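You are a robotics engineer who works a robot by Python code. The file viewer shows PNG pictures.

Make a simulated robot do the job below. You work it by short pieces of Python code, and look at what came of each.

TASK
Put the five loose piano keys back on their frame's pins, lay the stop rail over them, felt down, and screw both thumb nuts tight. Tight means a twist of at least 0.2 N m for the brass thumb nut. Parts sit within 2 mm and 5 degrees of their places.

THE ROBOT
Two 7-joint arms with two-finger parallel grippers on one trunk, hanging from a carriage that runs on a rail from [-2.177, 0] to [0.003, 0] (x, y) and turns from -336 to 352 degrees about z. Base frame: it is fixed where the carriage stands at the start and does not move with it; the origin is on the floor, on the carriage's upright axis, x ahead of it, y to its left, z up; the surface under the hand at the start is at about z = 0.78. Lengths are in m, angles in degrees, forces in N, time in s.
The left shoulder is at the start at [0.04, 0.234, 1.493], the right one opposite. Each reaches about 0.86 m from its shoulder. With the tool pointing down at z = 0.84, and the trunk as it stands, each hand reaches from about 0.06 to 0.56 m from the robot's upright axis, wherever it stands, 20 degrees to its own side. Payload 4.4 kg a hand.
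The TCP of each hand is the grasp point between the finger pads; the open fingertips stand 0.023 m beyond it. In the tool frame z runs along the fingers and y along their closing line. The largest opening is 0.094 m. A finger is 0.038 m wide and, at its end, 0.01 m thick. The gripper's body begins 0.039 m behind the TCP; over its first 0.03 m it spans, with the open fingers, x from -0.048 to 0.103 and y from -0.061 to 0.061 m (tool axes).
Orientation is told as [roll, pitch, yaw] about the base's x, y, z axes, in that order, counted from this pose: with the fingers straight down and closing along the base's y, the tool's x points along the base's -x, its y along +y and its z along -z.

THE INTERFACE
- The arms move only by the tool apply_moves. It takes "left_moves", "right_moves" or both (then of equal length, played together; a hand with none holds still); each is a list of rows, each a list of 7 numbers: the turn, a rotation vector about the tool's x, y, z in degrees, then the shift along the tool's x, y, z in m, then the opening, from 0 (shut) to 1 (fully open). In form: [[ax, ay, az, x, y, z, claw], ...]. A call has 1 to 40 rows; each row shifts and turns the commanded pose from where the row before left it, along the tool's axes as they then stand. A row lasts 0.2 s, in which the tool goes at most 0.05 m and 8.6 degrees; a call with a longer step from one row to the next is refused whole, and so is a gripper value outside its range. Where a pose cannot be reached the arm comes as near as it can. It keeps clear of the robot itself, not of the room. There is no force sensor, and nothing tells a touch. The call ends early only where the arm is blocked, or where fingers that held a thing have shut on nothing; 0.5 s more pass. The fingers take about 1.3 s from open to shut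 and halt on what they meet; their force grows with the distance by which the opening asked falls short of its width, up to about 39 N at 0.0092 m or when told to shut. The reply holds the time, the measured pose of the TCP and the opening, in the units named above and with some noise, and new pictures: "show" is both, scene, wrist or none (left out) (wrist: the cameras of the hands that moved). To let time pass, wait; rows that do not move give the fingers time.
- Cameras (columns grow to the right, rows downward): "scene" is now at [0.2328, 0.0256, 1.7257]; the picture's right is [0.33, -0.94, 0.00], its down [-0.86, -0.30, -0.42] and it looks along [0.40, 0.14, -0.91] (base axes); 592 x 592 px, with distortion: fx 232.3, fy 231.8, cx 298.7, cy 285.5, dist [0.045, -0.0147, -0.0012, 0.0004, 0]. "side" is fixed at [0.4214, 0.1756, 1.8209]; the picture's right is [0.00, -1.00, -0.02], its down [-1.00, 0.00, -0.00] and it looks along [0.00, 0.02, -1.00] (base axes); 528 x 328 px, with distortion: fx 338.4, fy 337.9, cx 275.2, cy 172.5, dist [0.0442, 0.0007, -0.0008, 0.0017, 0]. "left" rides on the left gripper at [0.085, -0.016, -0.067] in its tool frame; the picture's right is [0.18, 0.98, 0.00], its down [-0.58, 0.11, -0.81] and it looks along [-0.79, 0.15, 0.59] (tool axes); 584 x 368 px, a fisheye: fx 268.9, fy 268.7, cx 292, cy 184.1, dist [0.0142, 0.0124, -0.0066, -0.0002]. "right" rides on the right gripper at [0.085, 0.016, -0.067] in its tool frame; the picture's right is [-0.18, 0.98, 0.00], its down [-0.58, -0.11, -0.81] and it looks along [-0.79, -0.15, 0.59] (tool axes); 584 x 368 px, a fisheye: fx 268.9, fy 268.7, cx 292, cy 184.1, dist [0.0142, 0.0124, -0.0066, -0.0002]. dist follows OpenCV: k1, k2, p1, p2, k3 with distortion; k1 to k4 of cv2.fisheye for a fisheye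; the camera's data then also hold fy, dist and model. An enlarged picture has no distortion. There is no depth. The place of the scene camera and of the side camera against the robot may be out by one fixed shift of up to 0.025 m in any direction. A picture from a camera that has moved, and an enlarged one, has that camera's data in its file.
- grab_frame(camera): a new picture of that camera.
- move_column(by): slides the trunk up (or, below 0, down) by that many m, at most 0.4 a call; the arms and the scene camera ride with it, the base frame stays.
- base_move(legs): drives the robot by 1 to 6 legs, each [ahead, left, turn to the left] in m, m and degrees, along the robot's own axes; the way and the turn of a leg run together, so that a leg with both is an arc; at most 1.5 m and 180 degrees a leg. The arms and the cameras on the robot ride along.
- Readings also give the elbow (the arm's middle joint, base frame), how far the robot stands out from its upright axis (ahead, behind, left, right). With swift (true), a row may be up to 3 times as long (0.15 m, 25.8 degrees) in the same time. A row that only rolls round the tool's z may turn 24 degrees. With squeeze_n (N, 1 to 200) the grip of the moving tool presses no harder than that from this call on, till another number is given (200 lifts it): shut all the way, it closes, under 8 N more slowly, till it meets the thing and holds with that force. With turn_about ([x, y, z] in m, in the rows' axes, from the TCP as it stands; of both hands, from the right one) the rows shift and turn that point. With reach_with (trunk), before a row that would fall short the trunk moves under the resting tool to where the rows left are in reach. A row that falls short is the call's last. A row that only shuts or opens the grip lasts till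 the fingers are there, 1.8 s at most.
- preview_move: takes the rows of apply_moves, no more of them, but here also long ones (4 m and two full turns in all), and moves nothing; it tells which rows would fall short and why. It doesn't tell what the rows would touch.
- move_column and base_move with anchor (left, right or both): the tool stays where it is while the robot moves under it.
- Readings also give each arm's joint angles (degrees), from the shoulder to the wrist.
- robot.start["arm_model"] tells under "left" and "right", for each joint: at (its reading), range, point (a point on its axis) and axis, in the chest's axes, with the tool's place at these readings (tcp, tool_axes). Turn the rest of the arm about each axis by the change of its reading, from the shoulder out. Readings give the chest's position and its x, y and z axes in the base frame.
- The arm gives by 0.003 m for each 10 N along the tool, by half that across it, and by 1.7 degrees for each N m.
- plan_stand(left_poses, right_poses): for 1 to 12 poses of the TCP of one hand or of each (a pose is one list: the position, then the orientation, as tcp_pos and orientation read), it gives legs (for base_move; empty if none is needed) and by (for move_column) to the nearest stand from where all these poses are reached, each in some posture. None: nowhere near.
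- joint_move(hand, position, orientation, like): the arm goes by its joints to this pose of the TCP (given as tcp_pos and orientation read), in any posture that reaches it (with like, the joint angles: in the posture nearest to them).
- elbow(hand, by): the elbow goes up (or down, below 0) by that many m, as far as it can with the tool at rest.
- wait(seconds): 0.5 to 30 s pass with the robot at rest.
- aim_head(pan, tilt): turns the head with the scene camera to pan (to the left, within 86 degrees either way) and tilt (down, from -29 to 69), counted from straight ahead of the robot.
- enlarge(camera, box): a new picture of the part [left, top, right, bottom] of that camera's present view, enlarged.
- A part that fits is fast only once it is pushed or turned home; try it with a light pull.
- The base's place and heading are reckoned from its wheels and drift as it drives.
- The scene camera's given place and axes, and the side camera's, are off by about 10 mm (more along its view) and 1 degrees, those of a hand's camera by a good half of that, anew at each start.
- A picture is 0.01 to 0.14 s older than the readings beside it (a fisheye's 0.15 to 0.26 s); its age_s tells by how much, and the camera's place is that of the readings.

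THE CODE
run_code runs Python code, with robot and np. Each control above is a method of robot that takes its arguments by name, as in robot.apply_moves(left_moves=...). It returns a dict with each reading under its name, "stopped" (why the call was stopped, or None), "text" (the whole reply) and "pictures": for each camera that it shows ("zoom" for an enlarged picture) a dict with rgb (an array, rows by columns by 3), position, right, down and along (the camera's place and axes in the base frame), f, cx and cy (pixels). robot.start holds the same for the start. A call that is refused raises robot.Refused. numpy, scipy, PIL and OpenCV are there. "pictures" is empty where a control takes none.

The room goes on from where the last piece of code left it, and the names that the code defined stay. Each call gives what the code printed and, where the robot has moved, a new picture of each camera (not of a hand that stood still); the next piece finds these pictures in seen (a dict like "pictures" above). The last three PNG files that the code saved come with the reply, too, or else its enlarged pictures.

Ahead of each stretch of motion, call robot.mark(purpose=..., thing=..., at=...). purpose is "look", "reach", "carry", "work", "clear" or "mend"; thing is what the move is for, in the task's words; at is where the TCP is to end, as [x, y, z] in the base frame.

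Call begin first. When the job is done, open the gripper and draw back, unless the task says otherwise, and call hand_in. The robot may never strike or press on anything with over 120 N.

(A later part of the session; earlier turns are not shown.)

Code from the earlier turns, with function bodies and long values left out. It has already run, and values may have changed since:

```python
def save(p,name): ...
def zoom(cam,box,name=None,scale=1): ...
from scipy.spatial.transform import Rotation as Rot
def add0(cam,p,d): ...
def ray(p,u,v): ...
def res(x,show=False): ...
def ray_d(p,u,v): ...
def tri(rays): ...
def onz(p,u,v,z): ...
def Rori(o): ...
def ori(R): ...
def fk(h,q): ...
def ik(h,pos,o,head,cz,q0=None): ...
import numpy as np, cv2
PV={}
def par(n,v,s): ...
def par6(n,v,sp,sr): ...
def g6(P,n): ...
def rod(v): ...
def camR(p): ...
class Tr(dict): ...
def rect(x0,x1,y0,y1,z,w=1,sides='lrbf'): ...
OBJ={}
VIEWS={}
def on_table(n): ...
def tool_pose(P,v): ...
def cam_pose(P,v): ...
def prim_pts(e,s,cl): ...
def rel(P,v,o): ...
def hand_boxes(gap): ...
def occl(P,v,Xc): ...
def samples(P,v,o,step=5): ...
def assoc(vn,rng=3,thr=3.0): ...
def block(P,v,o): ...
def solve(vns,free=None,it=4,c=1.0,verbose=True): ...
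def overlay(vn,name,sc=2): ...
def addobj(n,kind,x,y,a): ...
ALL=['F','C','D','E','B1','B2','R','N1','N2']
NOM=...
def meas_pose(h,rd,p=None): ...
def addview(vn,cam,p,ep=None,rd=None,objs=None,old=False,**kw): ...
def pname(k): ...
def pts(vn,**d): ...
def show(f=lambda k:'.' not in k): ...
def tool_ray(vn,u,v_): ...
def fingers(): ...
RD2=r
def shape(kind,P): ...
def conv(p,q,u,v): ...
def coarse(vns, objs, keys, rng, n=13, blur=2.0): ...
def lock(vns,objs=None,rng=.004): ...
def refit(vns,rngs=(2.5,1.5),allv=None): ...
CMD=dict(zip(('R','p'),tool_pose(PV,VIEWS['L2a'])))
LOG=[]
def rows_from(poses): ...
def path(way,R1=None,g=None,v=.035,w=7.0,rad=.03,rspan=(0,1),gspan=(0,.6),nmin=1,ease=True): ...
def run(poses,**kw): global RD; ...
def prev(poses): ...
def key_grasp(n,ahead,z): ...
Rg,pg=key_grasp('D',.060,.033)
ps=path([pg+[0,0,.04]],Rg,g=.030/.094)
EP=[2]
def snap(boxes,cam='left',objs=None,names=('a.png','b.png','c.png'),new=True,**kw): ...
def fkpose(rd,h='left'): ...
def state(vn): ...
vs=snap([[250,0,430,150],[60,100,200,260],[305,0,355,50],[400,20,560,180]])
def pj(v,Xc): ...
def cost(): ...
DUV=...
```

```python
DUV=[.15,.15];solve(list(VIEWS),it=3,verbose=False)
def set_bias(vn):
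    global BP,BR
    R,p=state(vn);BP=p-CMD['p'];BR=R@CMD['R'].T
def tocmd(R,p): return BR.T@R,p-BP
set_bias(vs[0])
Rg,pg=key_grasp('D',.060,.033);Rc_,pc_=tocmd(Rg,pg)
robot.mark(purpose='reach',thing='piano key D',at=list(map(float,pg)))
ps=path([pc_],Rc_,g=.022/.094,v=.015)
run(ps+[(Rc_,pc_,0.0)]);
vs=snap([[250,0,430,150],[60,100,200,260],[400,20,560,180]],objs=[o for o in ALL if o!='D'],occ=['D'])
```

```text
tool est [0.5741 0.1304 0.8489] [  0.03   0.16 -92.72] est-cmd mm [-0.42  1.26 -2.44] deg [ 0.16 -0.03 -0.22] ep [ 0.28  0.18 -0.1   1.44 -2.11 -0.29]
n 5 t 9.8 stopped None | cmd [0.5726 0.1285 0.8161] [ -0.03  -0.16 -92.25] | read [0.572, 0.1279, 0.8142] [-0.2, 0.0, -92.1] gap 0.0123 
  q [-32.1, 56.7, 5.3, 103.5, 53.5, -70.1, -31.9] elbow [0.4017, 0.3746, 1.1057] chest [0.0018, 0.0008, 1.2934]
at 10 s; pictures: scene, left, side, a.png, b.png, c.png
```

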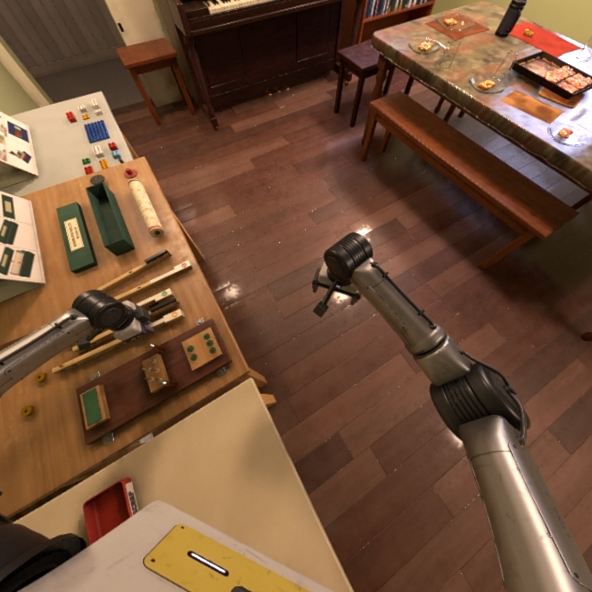

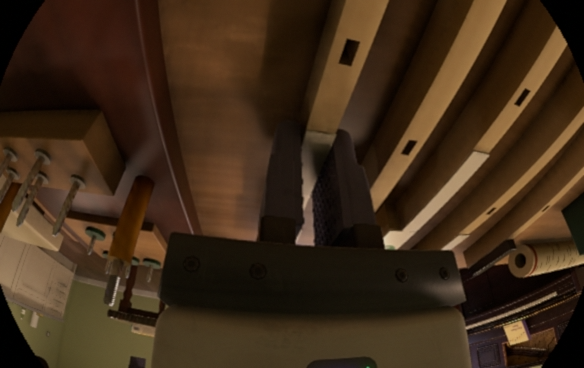

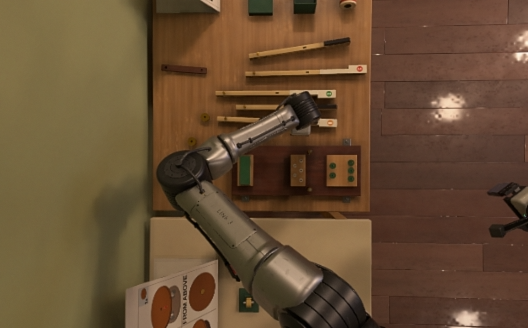

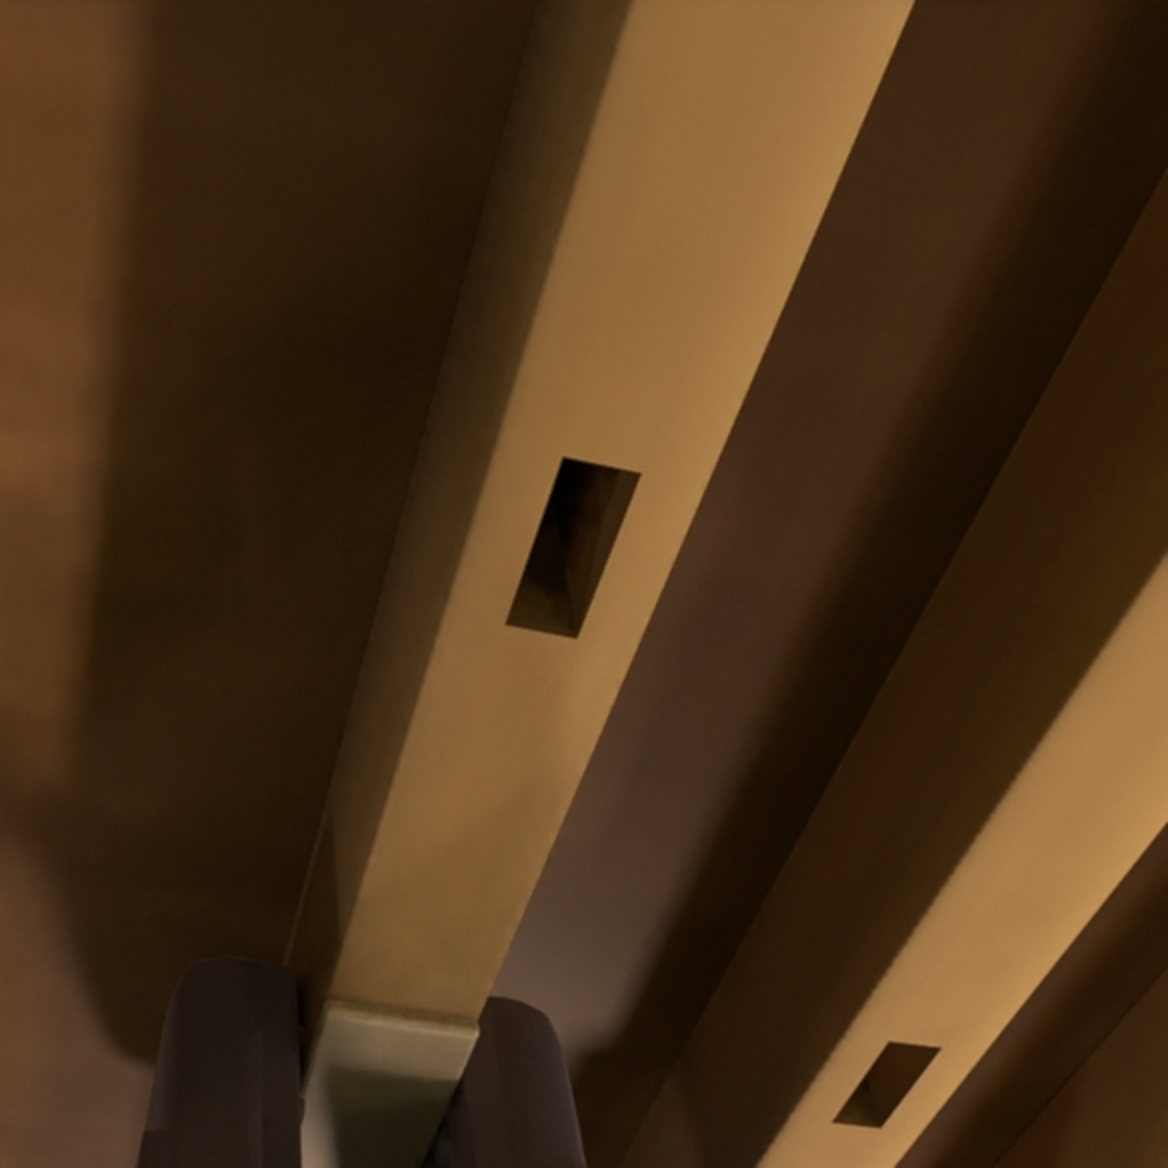

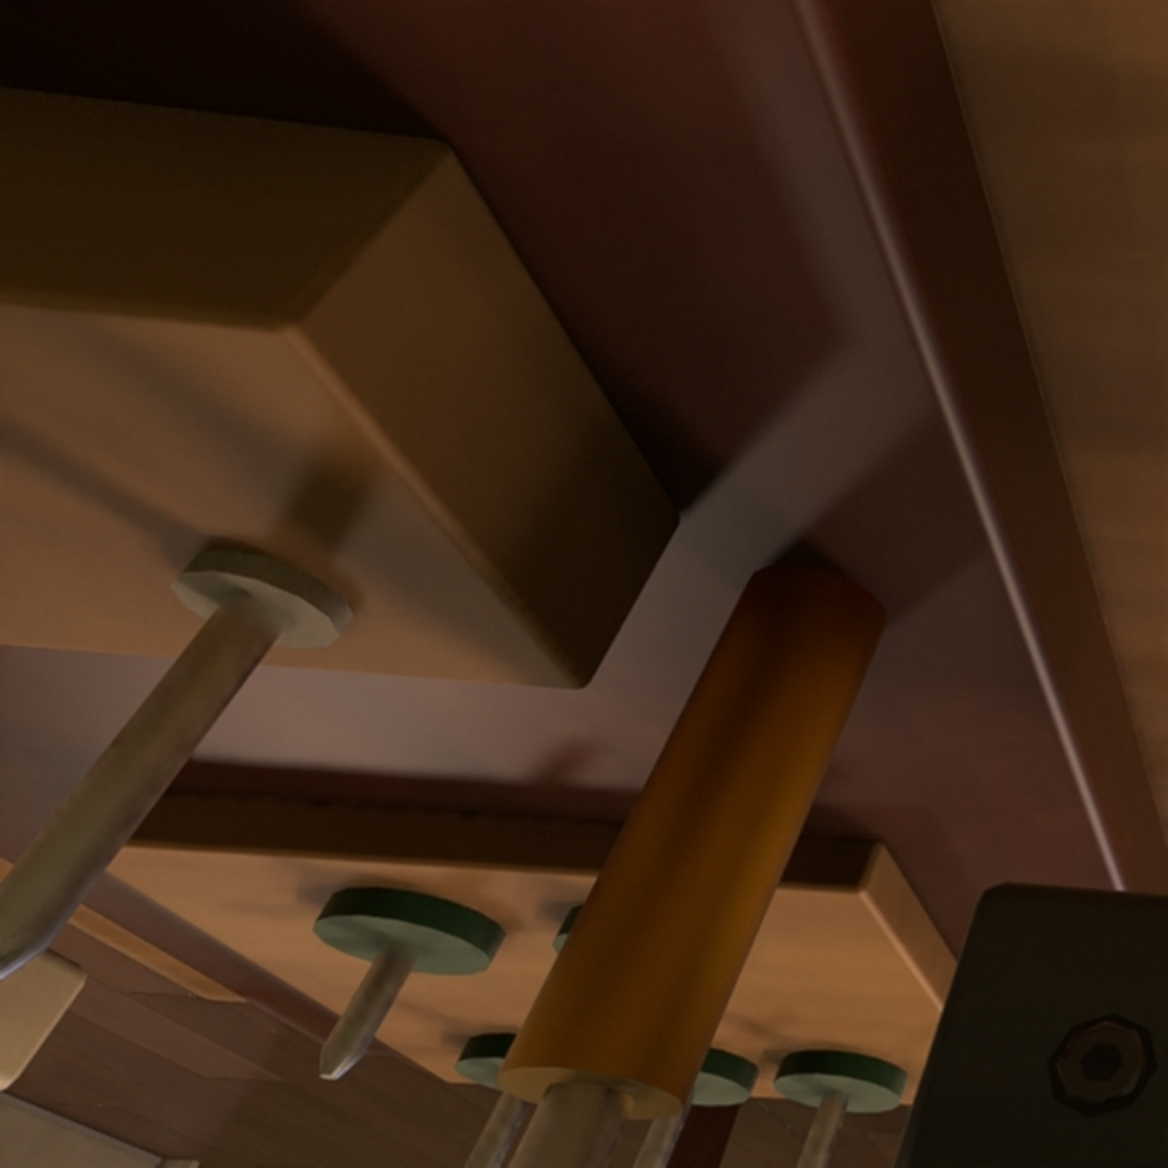

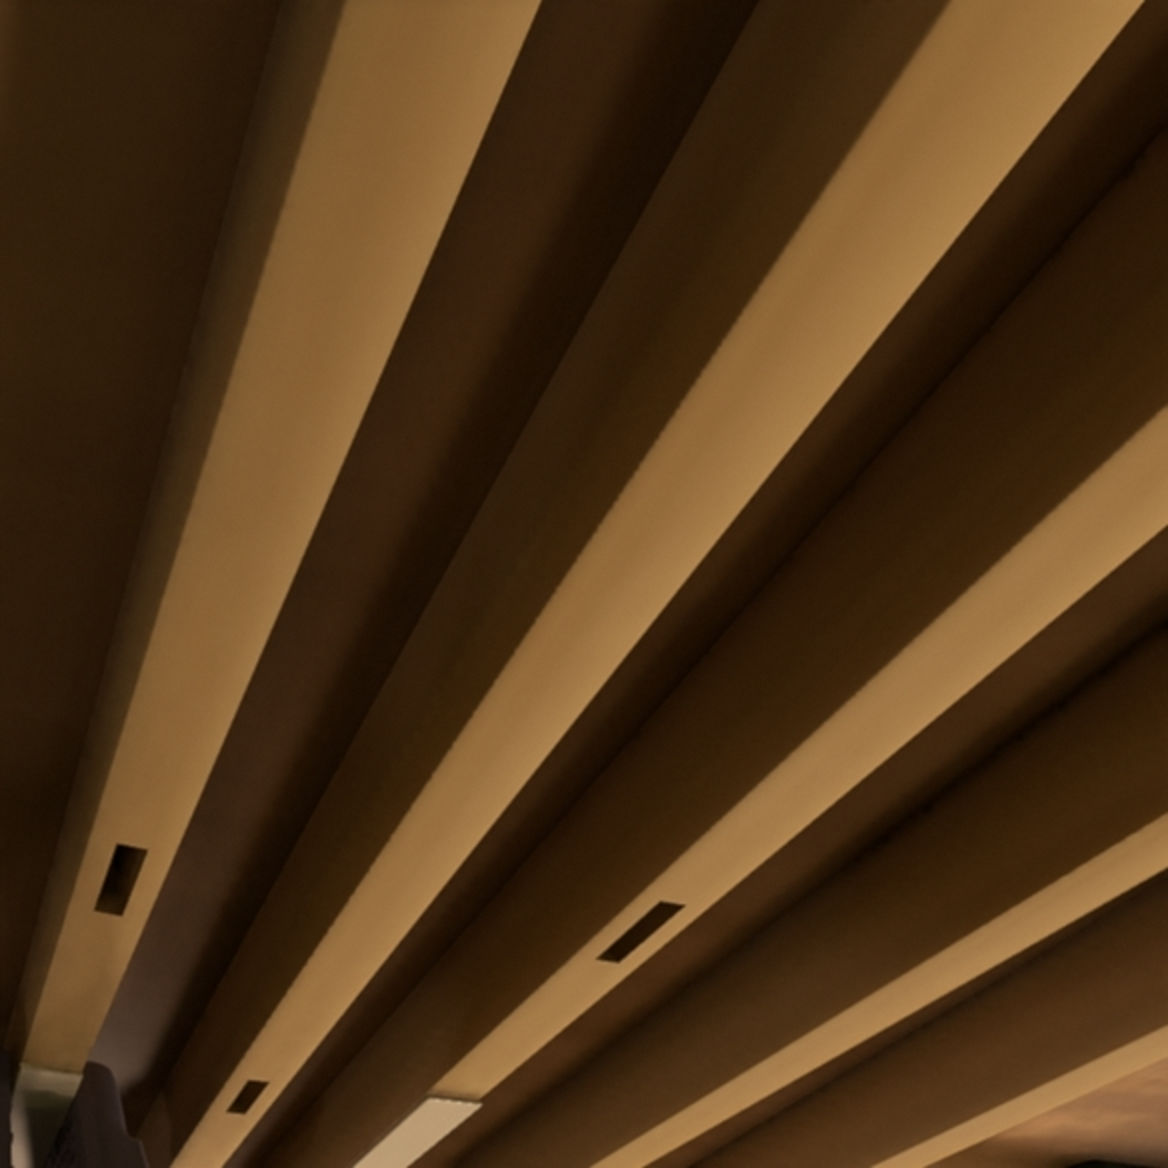

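```python
_shape1=shape
def shape(kind,P):
    E,B,pt_=_shape1(kind,P)
    if kind in 'CDE': E=E+rect(-P['kw']/2,P['kw']/2,-.035,P['kLb'],0,.5,'lr')
    if kind=='B': E=E+rect(-P['bw']/2,P['bw']/2,-.05,P['bLb'],0,.5,'lr')
    return E,B,pt_
RK=np.array([[0,1,0],[1,0,0],[0,0,-1.]]).T
def held(name,kind,t,sp=(.002,.0003,.002),sr=(.01,.02,.004),R_=RK):
    par6(name,np.r_[t,0,0,0],sp,sr)
    def f(P,v):
        u=v if 'Rt' in v and v['cam']=='left' else VIEWS[v['lv']]
        Rt,pt=tool_pose(P,u);e=g6(P,name);return Rt@rod(e[3:])@R_,pt+Rt@e[:3]
    OBJ[name]=(kind,f)
def lockheld(vns,name,keys=(0,2,4),rng=(.003,.004,.03)):
    print('coarse held',coarse(vns,[name],[f'{name}.{i}' for i in keys],rng,blur=3))
    for r_ in(8,5,2.5):
        for vn in vns: assoc(vn,r_)
        solve(vns,free=lambda k:k.startswith(name+'.'),it=3,c=r_/2,verbose=False)
held('hD0','D',[.060,0,.033])
for vn in vs: VIEWS[vn]['objs'].append('hD0');VIEWS[vn]['occ']=[]
lockheld(vs,'hD0');lock(vs);refit(vs);set_bias(vs[0]);show(lambda k:k.startswith(('hD0','left','F.','zt','kh','zw','zp')))
def frame_pt(x,y,z):
    R,t=OBJ['F'][1](PV,None);return t+R@np.array([x,y,z])
def tool_for(name,Ro,po,R_=RK):
    e=g6(PV,name);Rt=Ro@(rod(e[3:])@R_).T;return Rt,po-Rt@e[:3]
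def key_target(name,i,z,tilt=0):
    Rf=OBJ['F'][1](PV,None)[0]
    return tool_for(name,Rf@rod([tilt,0,0]),frame_pt((i-2)*PV['pit'],PV['yb'] if i%2 else 0,z))
Rh,ph=tocmd(*key_target('hD0',2,.078))
top=CMD['p'][2]+.108
ps=path([[*CMD['p'][:2],top],[*ph[:2],top],ph],Rh,v=.028,rad=.028,rspan=(.2,.8));prev(ps)
robot.mark(purpose='carry',thing='piano key D',at=list(map(float,key_target('hD0',2,PV['zw'])[1])))
run(ps);
```

```text
coarse held [0.0015 0.     0.01  ]
coarse [0.     0.0007 0.0007]
left4_0:239/0.18 left4_1:211/0.14 left4_2:434/0.13
left4_0:240/0.14 left4_1:209/0.12 left4_2:430/0.09
tool est [0.573  0.1283 0.8145] [ -0.18   0.04 -92.05] est-cmd mm [ 0.42 -0.18 -1.54] deg [0.21 0.15 0.19] ep [ 0.07  0.53  0.27 -0.32 -0.01  0.58]
kh=21.87(0.06)  khw=22.39(0.03)  khc=4.69(0.02)  zw=40.10(0.10)  zp=69.47(0.43)  zt=780.59(0.78)  F.x=428.45(0.34)  F.y=123.10(0.46)  F.a=0.18(1.36)  left.0=-7.93(0.29)  left.1=-4.37(0.67)  left.2=-11.76(0.57)  left.3=13.56(0.53)  left.4=3.76(1.18)  left.5=-1.59(0.91)  hD0.0=61.15(0.44)  hD0.1=-0.03(0.26)  hD0.2=34.21(0.75)  hD0.3=2.65(1.98)  hD0.4=10.14(1.72)  hD0.5=-1.87(1.49)
every row is in reach
n 12 t 12.6 stopped None | cmd [0.4279 0.0625 0.895 ] [  0.3   -0.79 -90.29] | read [0.4265, 0.0625, 0.8939] [0.0, -0.8, -90.2] gap 0.0122 
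  q [-35.9, 55.1, 1.5, 135.3, 42.8, -85.1, -3.7] elbow [0.3869, 0.3838, 1.0998] chest [-0.0003, 0.0006, 1.2931]
at 13 s; pictures: scene, left, side
```

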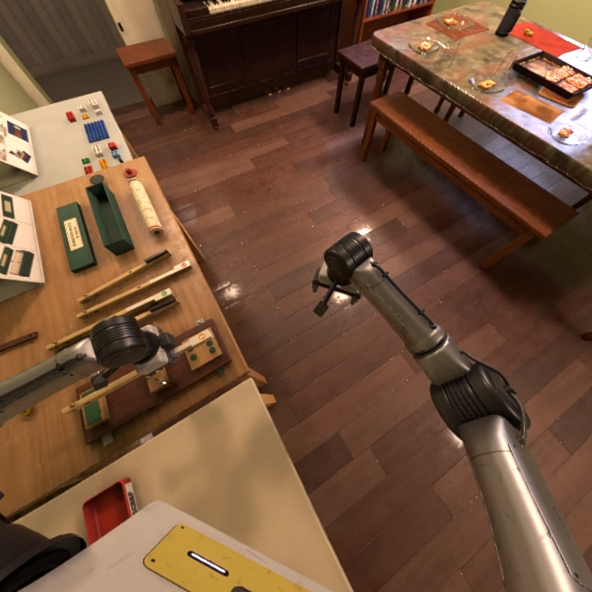

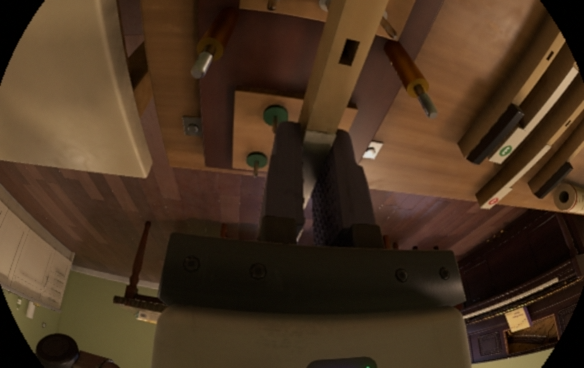

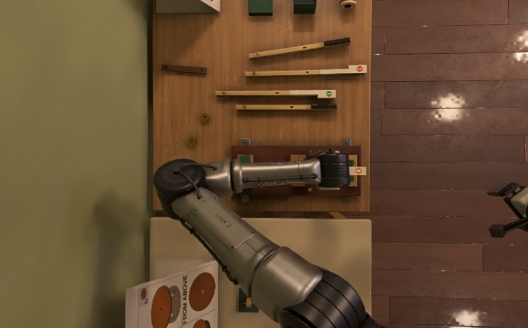

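```python
ALL.remove('D')
held('hD1','D',g6(PV,'hD0')[:3])
for i in range(3,6): PV[f'hD1.{i}']=PV[f'hD0.{i}']
vs=snap([[180,0,450,190],[260,0,420,70],[225,80,325,180]],objs=ALL+['hD1'])
lockheld(vs,'hD1');lock(vs);refit(vs)
vc=snap([[135,305,233,403],[50,355,148,453]],cam='scene',objs=ALL+['hD1'],new=False,lv=vs[0],names=None)
lock(vc);refit(vs+vc)
def key_in_frame(name,vn,i):
    v=VIEWS[vn];Ro,po=OBJ[name][1](PV,v);Rf,pf=OBJ['F'][1](PV,v);R=Rf.T@Ro;t=Rf.T@(po-pf)
    pin=np.array([(i-2)*PV['pit'],PV['yb'] if i%2 else 0,PV['zw']]);yf=(PV['yfb'] if i%2 else PV['yfw'])-pin[1]
    print('key: hole-pin mm',np.round((t-pin)*1e3,2),'front',np.round((t+R@[0,yf,0]-pin-[0,yf,0])*1e3,2),'pitch,roll,yaw deg',np.round(np.degrees(Rot.from_matrix(R).as_rotvec()),2),'in hand',np.round(g6(PV,name)*1e3,2) if name+'.0' in PV else '')
set_bias(vs[0]);key_in_frame('hD1',vs[0],2)
overlay(vs[0],'a.png');overlay(vs[1],'b.png');overlay(vc[0],'c.png')
```

```text
coarse held [0. 0. 0.]
coarse [0.0007 0.     0.0027]
left5_0:427/0.12 left5_1:362/0.18 left5_2:127/0.14
left5_0:427/0.10 left5_1:362/0.14 left5_2:123/0.12
coarse [ 0.      0.     -0.0007]
scene5_0:258/0.29 scene5_1:111/0.15
left5_0:426/0.10 left5_1:362/0.15 left5_2:117/0.10 scene5_0:252/0.14 scene5_1:106/0.14
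tool est [0.4278 0.0624 0.8955] [  0.14  -0.81 -90.15] est-cmd mm [-0.07 -0.13  0.49] deg [-0.02  0.17  0.14] ep [ 0.46  0.08  1.77 -0.95 -1.63 -0.08]
key: hole-pin mm [-0.19 -0.15 39.99] front [-0.4  -0.15 40.52] pitch,roll,yaw deg [-0.21  0.11 -0.08] in hand [61.08 -0.03 34.31  4.29 10.49 -1.17]
at 13 s; pictures: a.png, b.png, c.png
```

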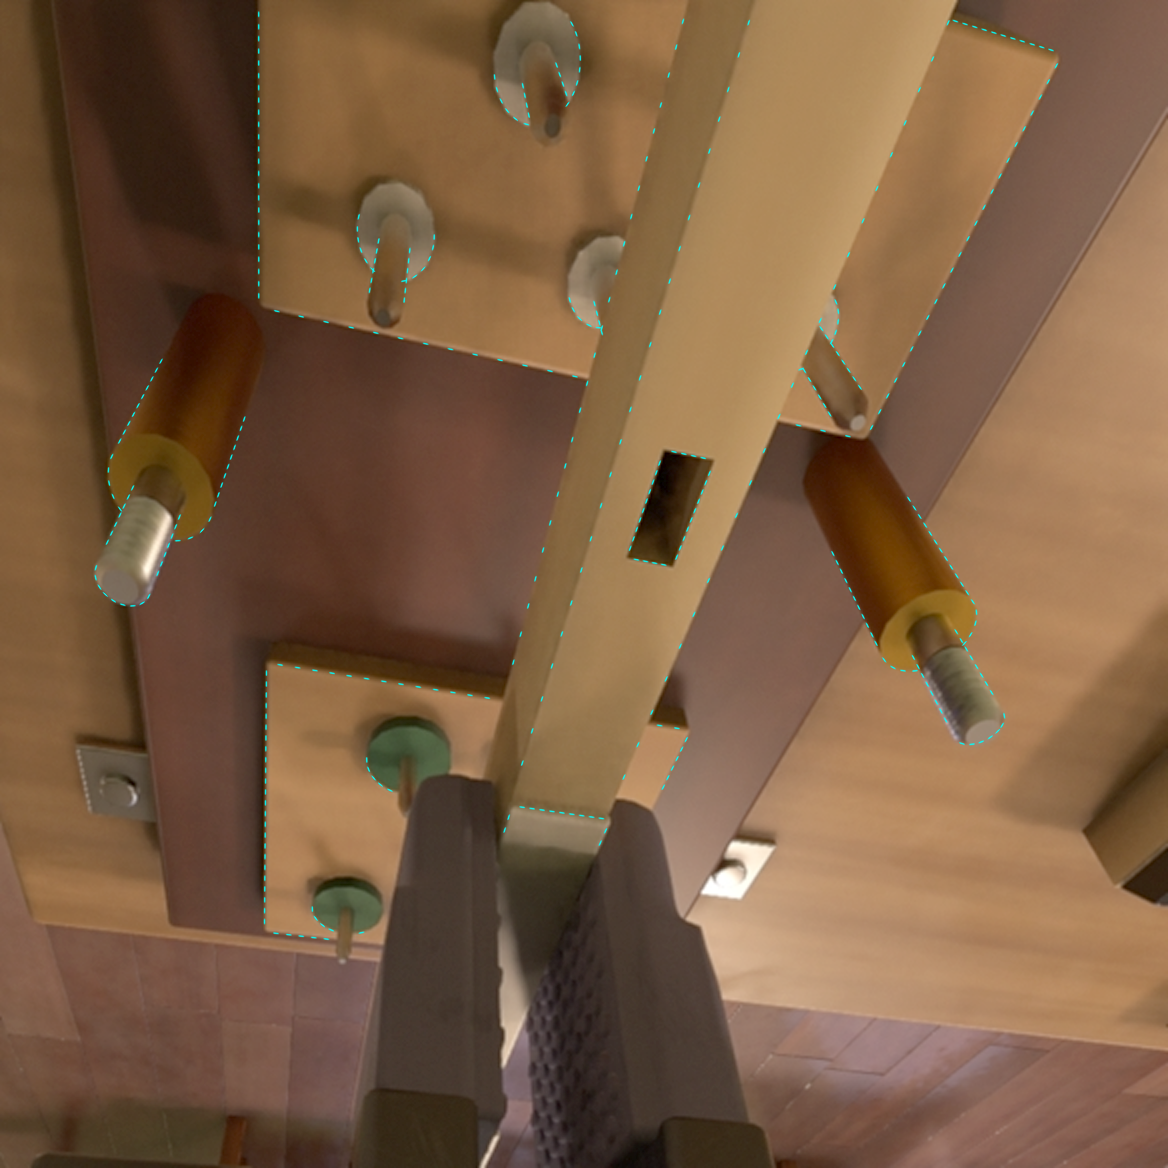

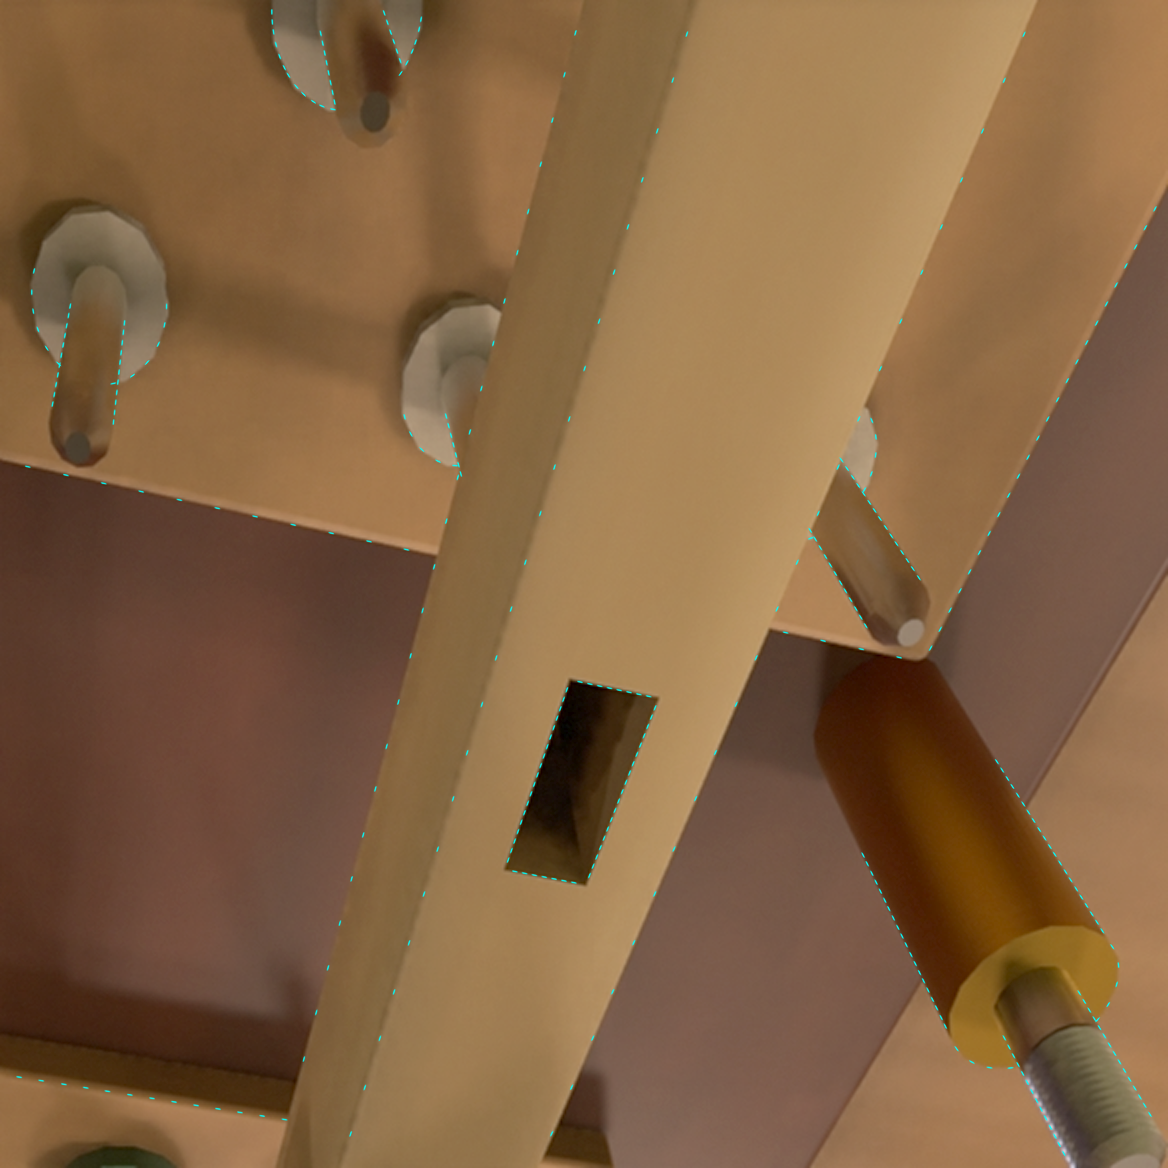

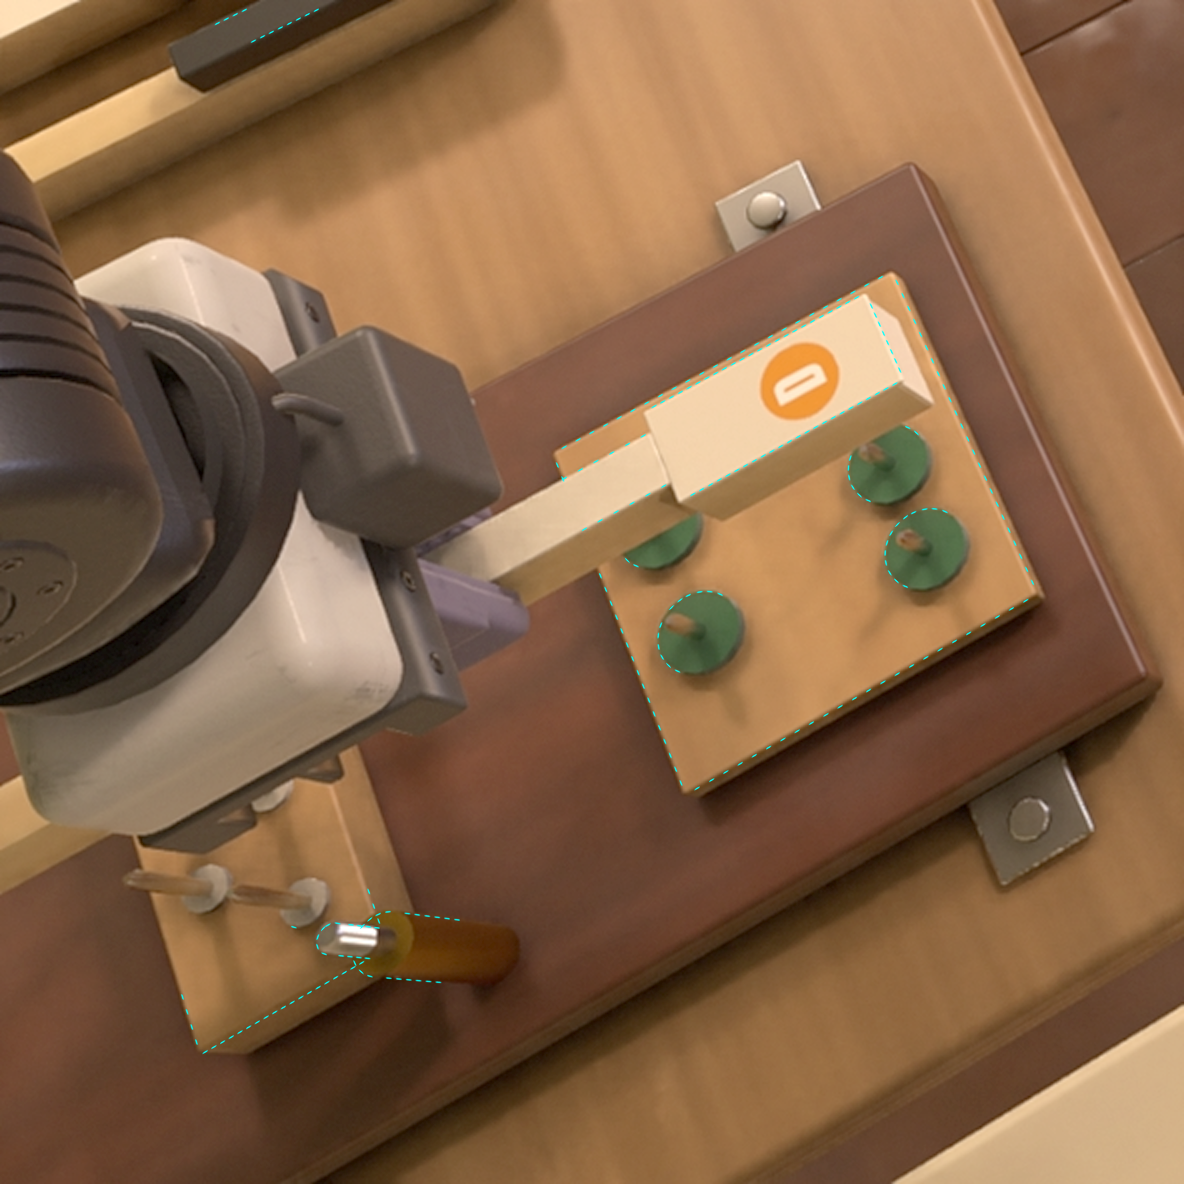

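```python
pts(vs[1],pC=(78,447),pCs=(375,112),pE=(910.5,632.5));pts(vs[0],fC=(342.5,961))
solve(list(VIEWS),it=2,verbose=False);set_bias(vs[0]);key_in_frame('hD1',vs[0],2);show(lambda k:k in('zp','zf','zw','fez','kh'))
TILT=-(PV['zw']-PV['fez'])/.18
Rh,ph=tocmd(*key_target('hD1',2,PV['zw']+.009,TILT))
run(path([ph],Rh,v=.007,rspan=(0,.3)));
def measure_held(old,new,i,boxes=([180,0,450,190],[260,0,420,100]),extra=[]):
    held(new,OBJ[old][0],g6(PV,old)[:3])
    for j in range(3,6): PV[f'{new}.{j}']=PV[f'{old}.{j}']
    vs=snap(list(boxes),objs=ALL+extra+[new],names=None)
    lockheld(vs,new);lock(vs);refit(vs)
    set_bias(vs[0]);key_in_frame(new,vs[0],i)
    overlay(vs[0],'a.png')
    return vs
vs=measure_held('hD1','hD2',2)
```

```text
tool est [0.4278 0.0624 0.8955] [  0.14  -0.81 -90.15] est-cmd mm [-0.07 -0.13  0.49] deg [-0.02  0.17  0.14] ep [ 0.46  0.09  1.77 -0.98 -1.63 -0.08]
key: hole-pin mm [-0.19 -0.15 39.98] front [-0.4  -0.15 40.51] pitch,roll,yaw deg [-0.21  0.11 -0.08] in hand [61.09 -0.03 34.31  4.28 10.51 -1.17]
kh=21.91(0.06)  zw=40.16(0.10)  zp=69.87(0.22)  zf=46.81(0.46)  fez=39.27(0.17)
n 7 t 14.3 stopped None | cmd [0.4281 0.0627 0.8641] [  0.41  -0.87 -90.21] | read [0.4278, 0.0617, 0.8626] [0.0, -0.8, -90.2] gap 0.0122 
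  q [-34.2, 52.4, -2.4, 130.8, 39.5, -82.6, -6.1] elbow [0.3741, 0.3776, 1.0863] chest [0.0002, -0.0006, 1.2932]
coarse held [ 0.     0.    -0.005]
coarse [ 0.     -0.0007  0.002 ]
left6_0:483/0.09 left6_1:346/0.18
left6_0:474/0.08 left6_1:342/0.15
tool est [0.4284 0.0619 0.8647] [  0.09  -0.78 -90.17] est-cmd mm [ 0.38 -0.82  0.64] deg [0.08 0.32 0.04] ep [ 0.03 -0.43  1.85 -0.36 -1.4   0.53]
key: hole-pin mm [ 0.43 -0.82  9.88] front [ 0.11 -0.81 11.34] pitch,roll,yaw deg [-0.57  0.09 -0.13] in hand [60.91 -0.05 34.19  3.13  3.69 -0.4 ]
at 14 s; pictures: scene, left, side, a.png
```

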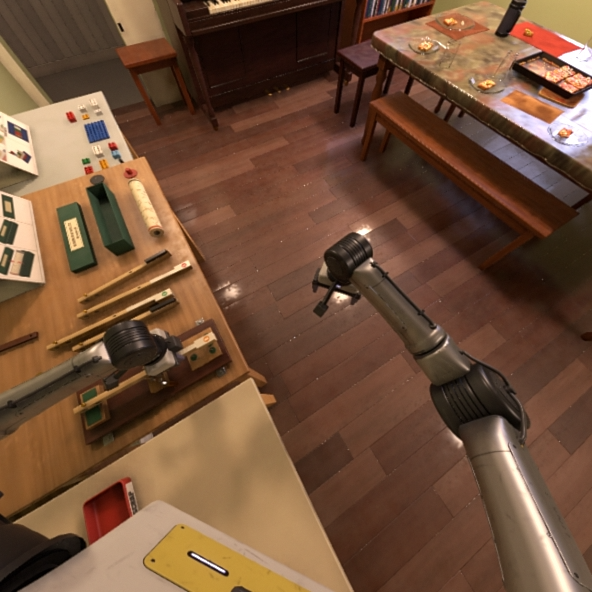

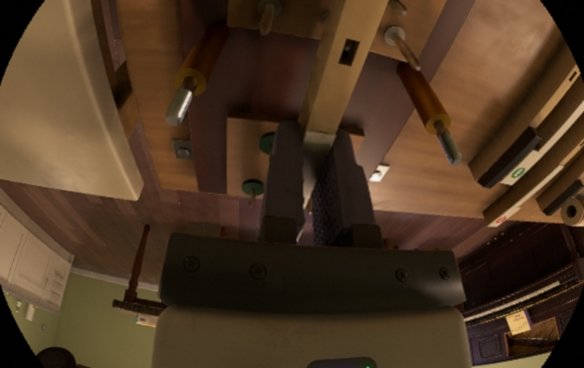

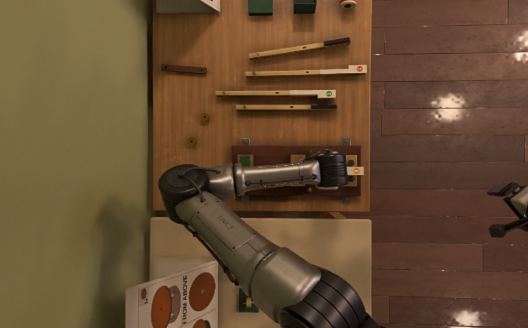

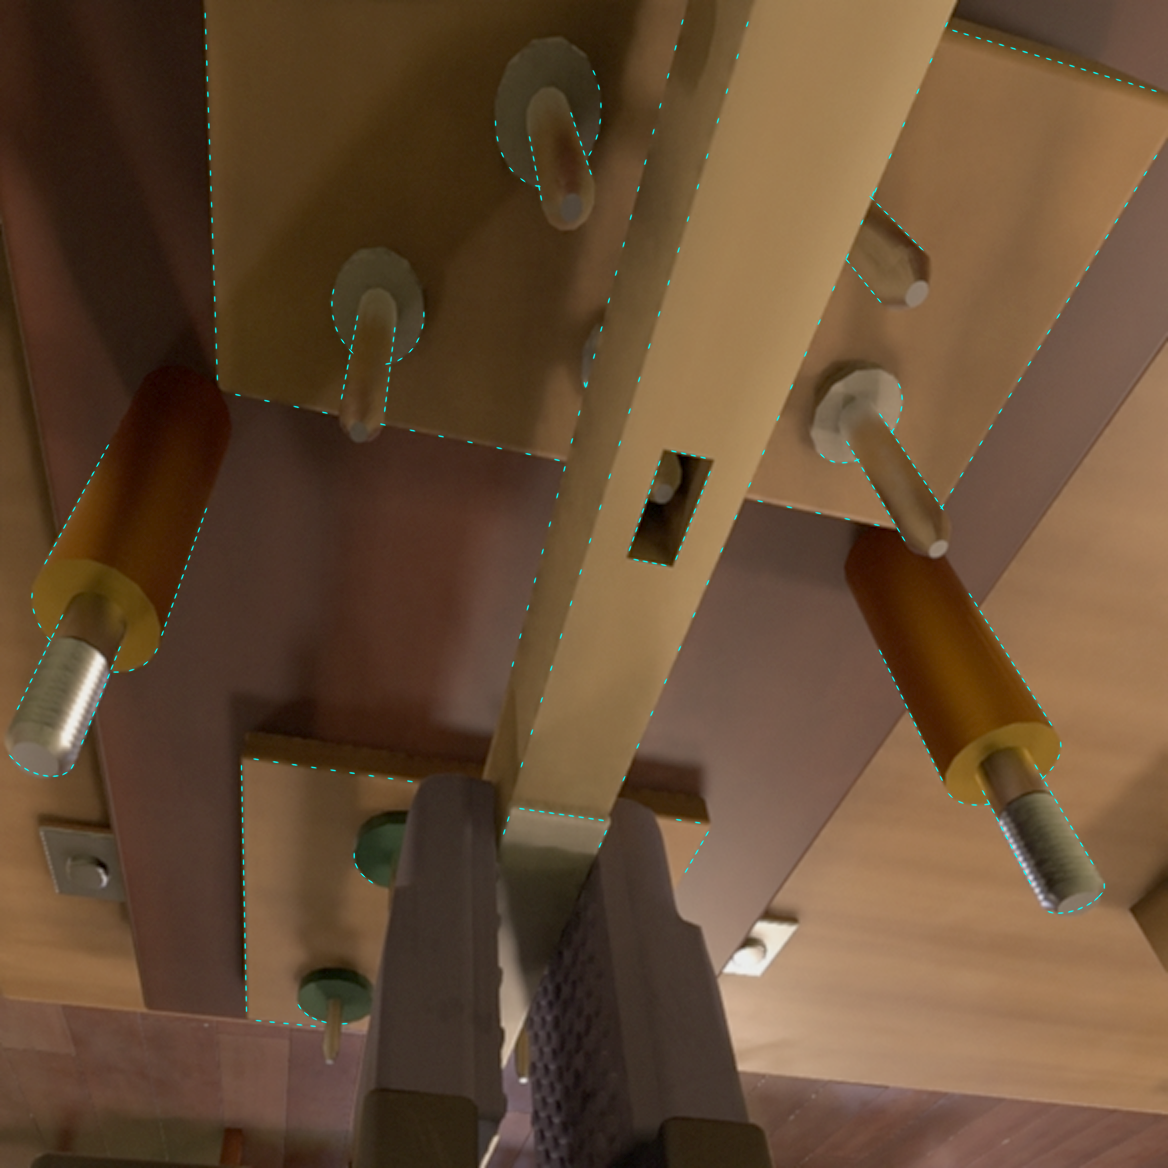

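```python
for j in range(6): PV[f'hD2.{j}']=(PV[f'hD2.{j}']+PV[f'hD1.{j}'])/2
Rh,ph=tocmd(*key_target('hD2',2,PV['zw']+.0004,TILT))
run(path([ph],Rh,v=.005,rspan=(0,.5)));
vs=measure_held('hD2','hD3',2)
zoom('scene',[135,305,233,403],'b.png',2);
```

```text
n 2 t 15.0 stopped None | cmd [0.4277 0.0634 0.8546] [  0.52  -0.76 -90.09] | read [0.4275, 0.0609, 0.8538] [0.8, 0.0, -90.1] gap 0.0122 
  q [-33.5, 51.8, -3.9, 129.7, 37.7, -82.6, -6.1] elbow [0.3733, 0.378, 1.0818] chest [0.0002, -0.0006, 1.2933]
coarse held [0. 0. 0.]
coarse [0.     0.     0.0013]
left7_0:495/0.15 left7_1:354/0.21
left7_0:489/0.12 left7_1:352/0.17
tool est [0.4283 0.0627 0.8555] [  0.25  -0.43 -90.06] est-cmd mm [ 0.69 -0.72  0.89] deg [0.33 0.27 0.03] ep [ 0.37  0.11  1.43 -7.22  9.07 -0.14]
key: hole-pin mm [0.35 0.23 1.24] front [0.29 0.24 1.87] pitch,roll,yaw deg [-0.25  0.08 -0.02] in hand [60.85 -0.07 34.25  5.75  3.21 -0.39]
at 15 s; pictures: scene, left, side, a.png, b.png
```

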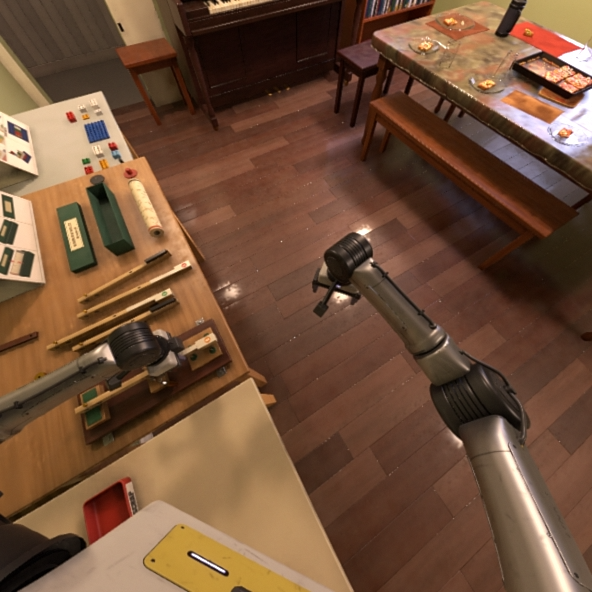

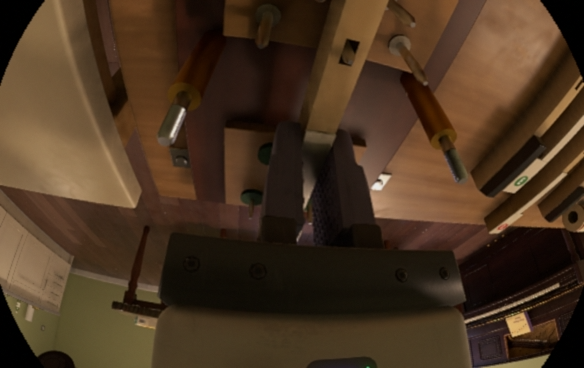

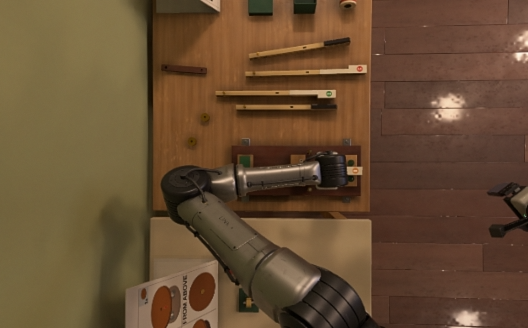

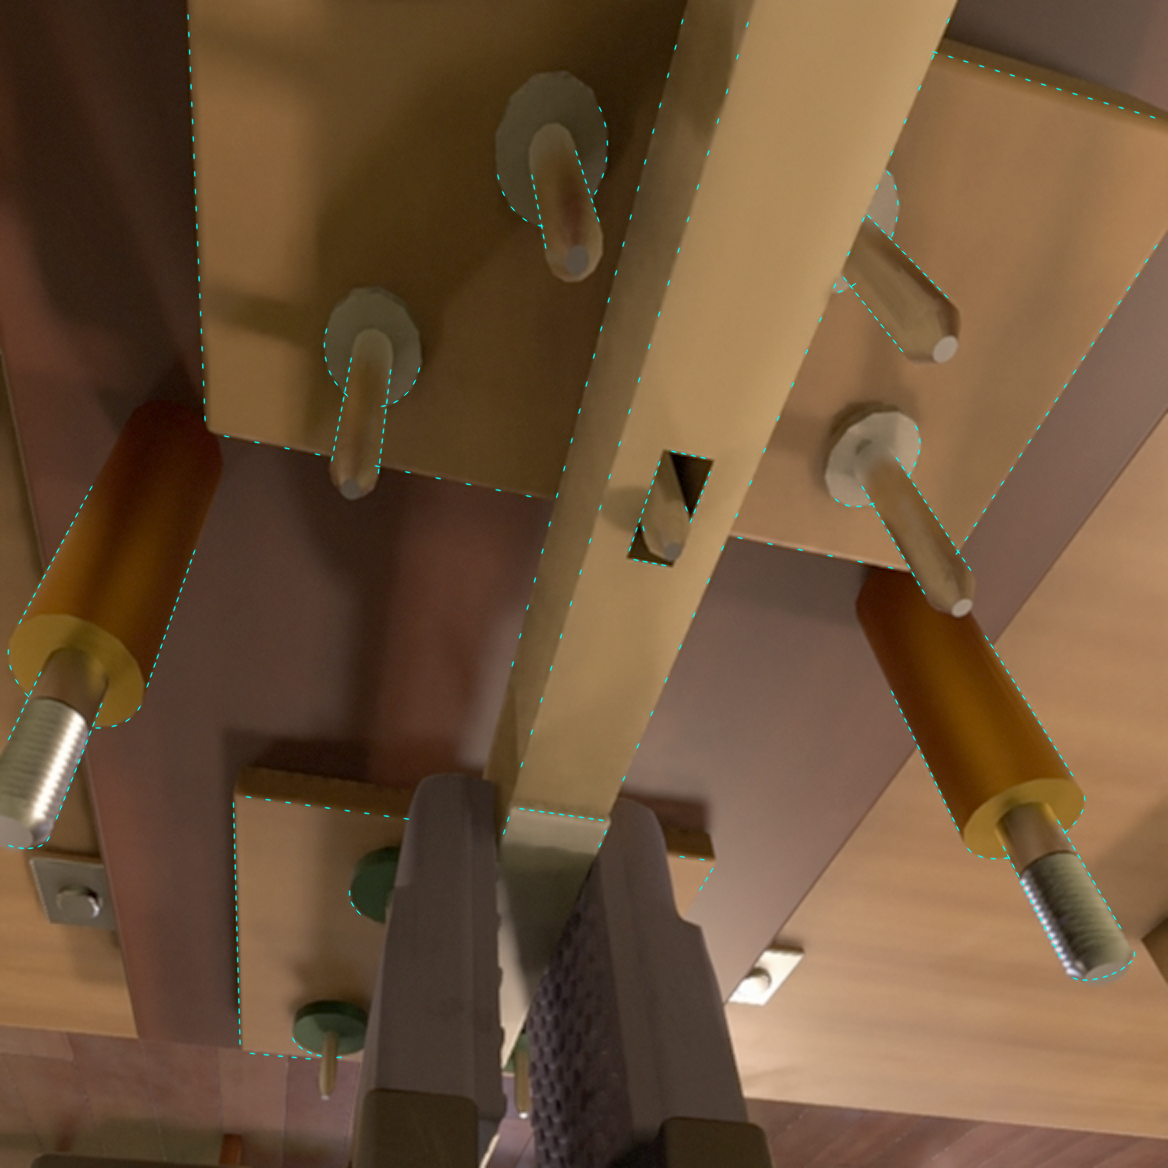

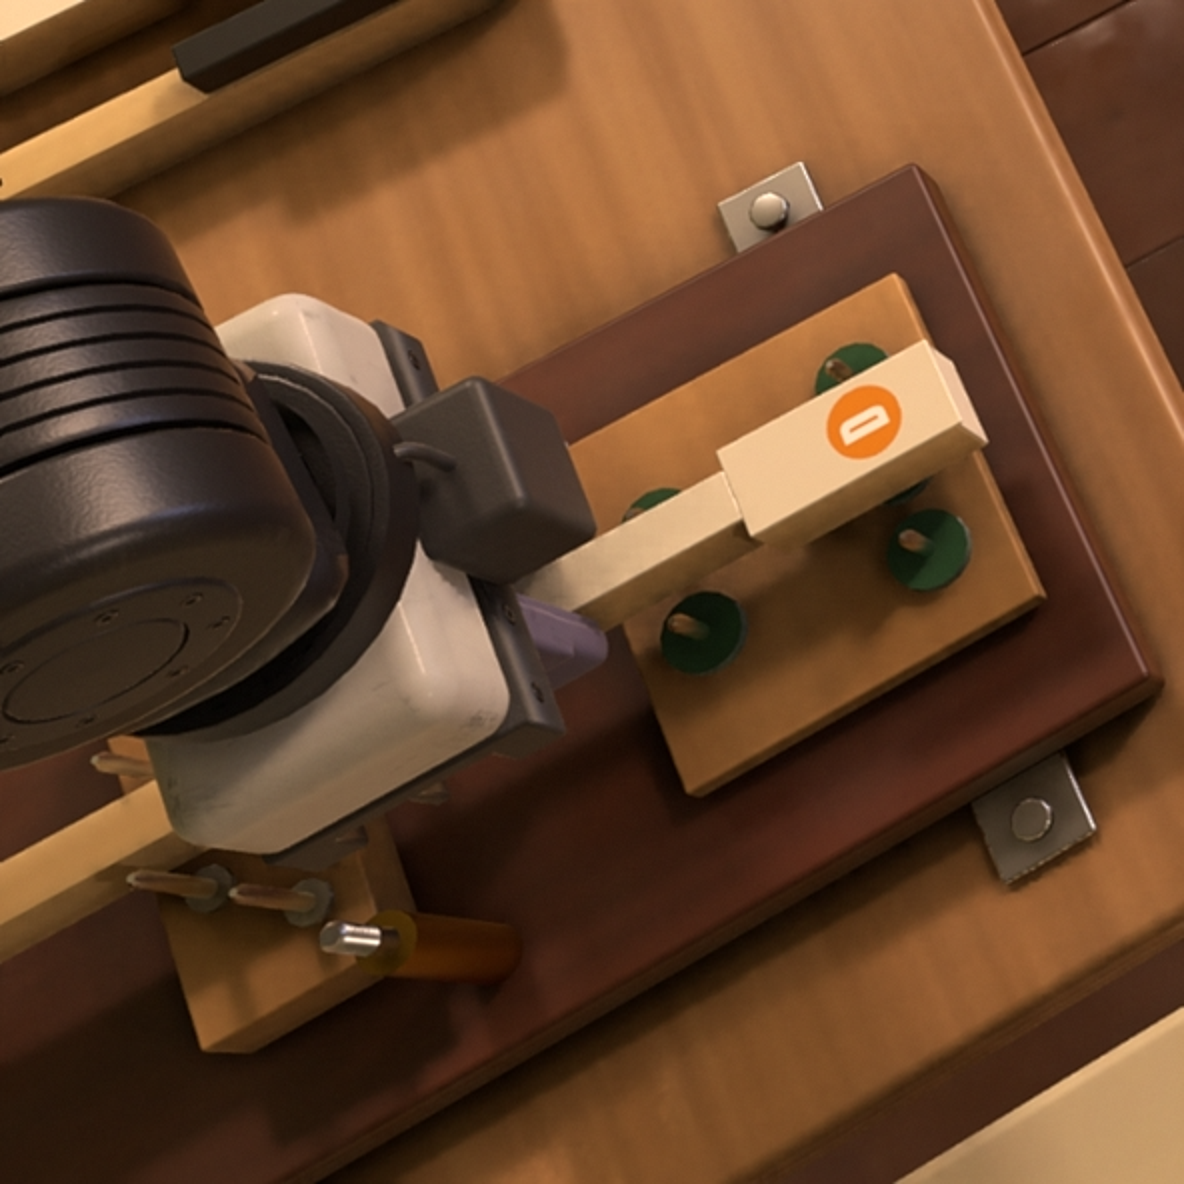

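```python
for (c,rd),vn in zip(LOG,['left3_0','left4_0','left5_0','left6_0','left7_0']):
    R,p=fkpose(rd);pp=VIEWS[vn]['p'];R2=camR(pp)@NOM['left'][0].T
    print('cmd',c['p'],np.round(ori(c['R']),2),'rd',rd['left_tcp_pos'],rd['left_orientation'],'fk',p,np.round(ori(R),2),'cam',pp['position']-R2@NOM['left'][1],np.round(ori(R2),2))
pp=seen['left'];R2=camR(pp)@NOM['left'][0].T;print(pp['position']-R2@NOM['left'][1],np.round(ori(R2),2))
pp=robot.grab_frame(camera='left')['pictures']['left'];R2=camR(pp)@NOM['left'][0].T;print(pp['position']-R2@NOM['left'][1],np.round(ori(R2),2))
print(RD['text'])
```

```text
cmd [0.5745 0.1291 0.8514] [  0.    0.  -92.5] rd [0.5735, 0.1295, 0.8478] [-0.1, 0.1, -92.8] fk [0.5756 0.1299 0.8483] [ -0.04   0.03 -92.61] cam [0.574  0.1309 0.8503] [ -0.08   0.05 -92.6 ]
cmd [0.5726 0.1285 0.8161] [ -0.03  -0.16 -92.25] rd [0.572, 0.1279, 0.8142] [-0.2, 0.0, -92.1] fk [0.5744 0.1282 0.8138] [ -0.15   0.03 -92.18] cam [0.5738 0.1276 0.8143] [ -0.17   0.12 -92.08]
cmd [0.4279 0.0625 0.895 ] [  0.3   -0.79 -90.29] rd [0.4265, 0.0625, 0.8939] [0.0, -0.8, -90.2] fk [0.4278 0.0621 0.8939] [  0.19  -0.85 -90.12] cam [0.4282 0.062  0.8935] [  0.08  -0.71 -90.09]
cmd [0.4281 0.0627 0.8641] [  0.41  -0.87 -90.21] rd [0.4278, 0.0617, 0.8626] [0.0, -0.8, -90.2] fk [0.4278 0.0608 0.862 ] [  0.04  -0.74 -90.22] cam [0.429  0.0629 0.8631] [  0.02  -0.73 -90.2 ]
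cmd [0.4277 0.0634 0.8546] [  0.52  -0.76 -90.09] rd [0.4275, 0.0609, 0.8538] [0.8, 0.0, -90.1] fk [0.4278 0.0618 0.8534] [  0.71   0.06 -90.19] cam [0.4285 0.0643 0.8543] [  0.74  -0.04 -90.  ]
[0.4285 0.0643 0.8543] [  0.74  -0.04 -90.  ]
[0.4285 0.0643 0.8543] [  0.74  -0.04 -90.  ]
time_s: 15.0
left_tcp_pos: [0.4275, 0.0609, 0.8538]
left_orientation: [0.8, 0.0, -90.1]
left_finger_gap: 0.0122
left_joint angles: [-33.5, 51.8, -3.9, 129.7, 37.7, -82.6, -6.1]
left_elbow: [0.3733, 0.378, 1.0818]
right_tcp_pos: [0.3406, -0.3886, 0.9424]
right_orientation: [-0.1, 0.0, -51.4]
right_finger_gap: 0.0941
right_joint angles: [50.5, 6.4, -63.0, 81.1, 47.0, -100.7, 60.8]
right_elbow: [0.0161, -0.4178, 1.0668]
left joints allow a turn about the tool's z of: [190.0, -190.0]
trunk travel left (down, up): [-0.43, 0.34]
robot x, y, heading: [-0.0022, -0.0008, -51.3]
stands out: [0.569, 0.14, 0.612, 0.325]
chest position: [0.0002, -0.0006, 1.2933]
chest axes: [[0.6241, -0.7813, -0.0001], [0.7813, 0.6241, 0.0], [0.0001, 0.0, 1.0]]
head pan, tilt: [19.3, 65.1]
at 15 s; pictures: none, as the robot has not moved
```

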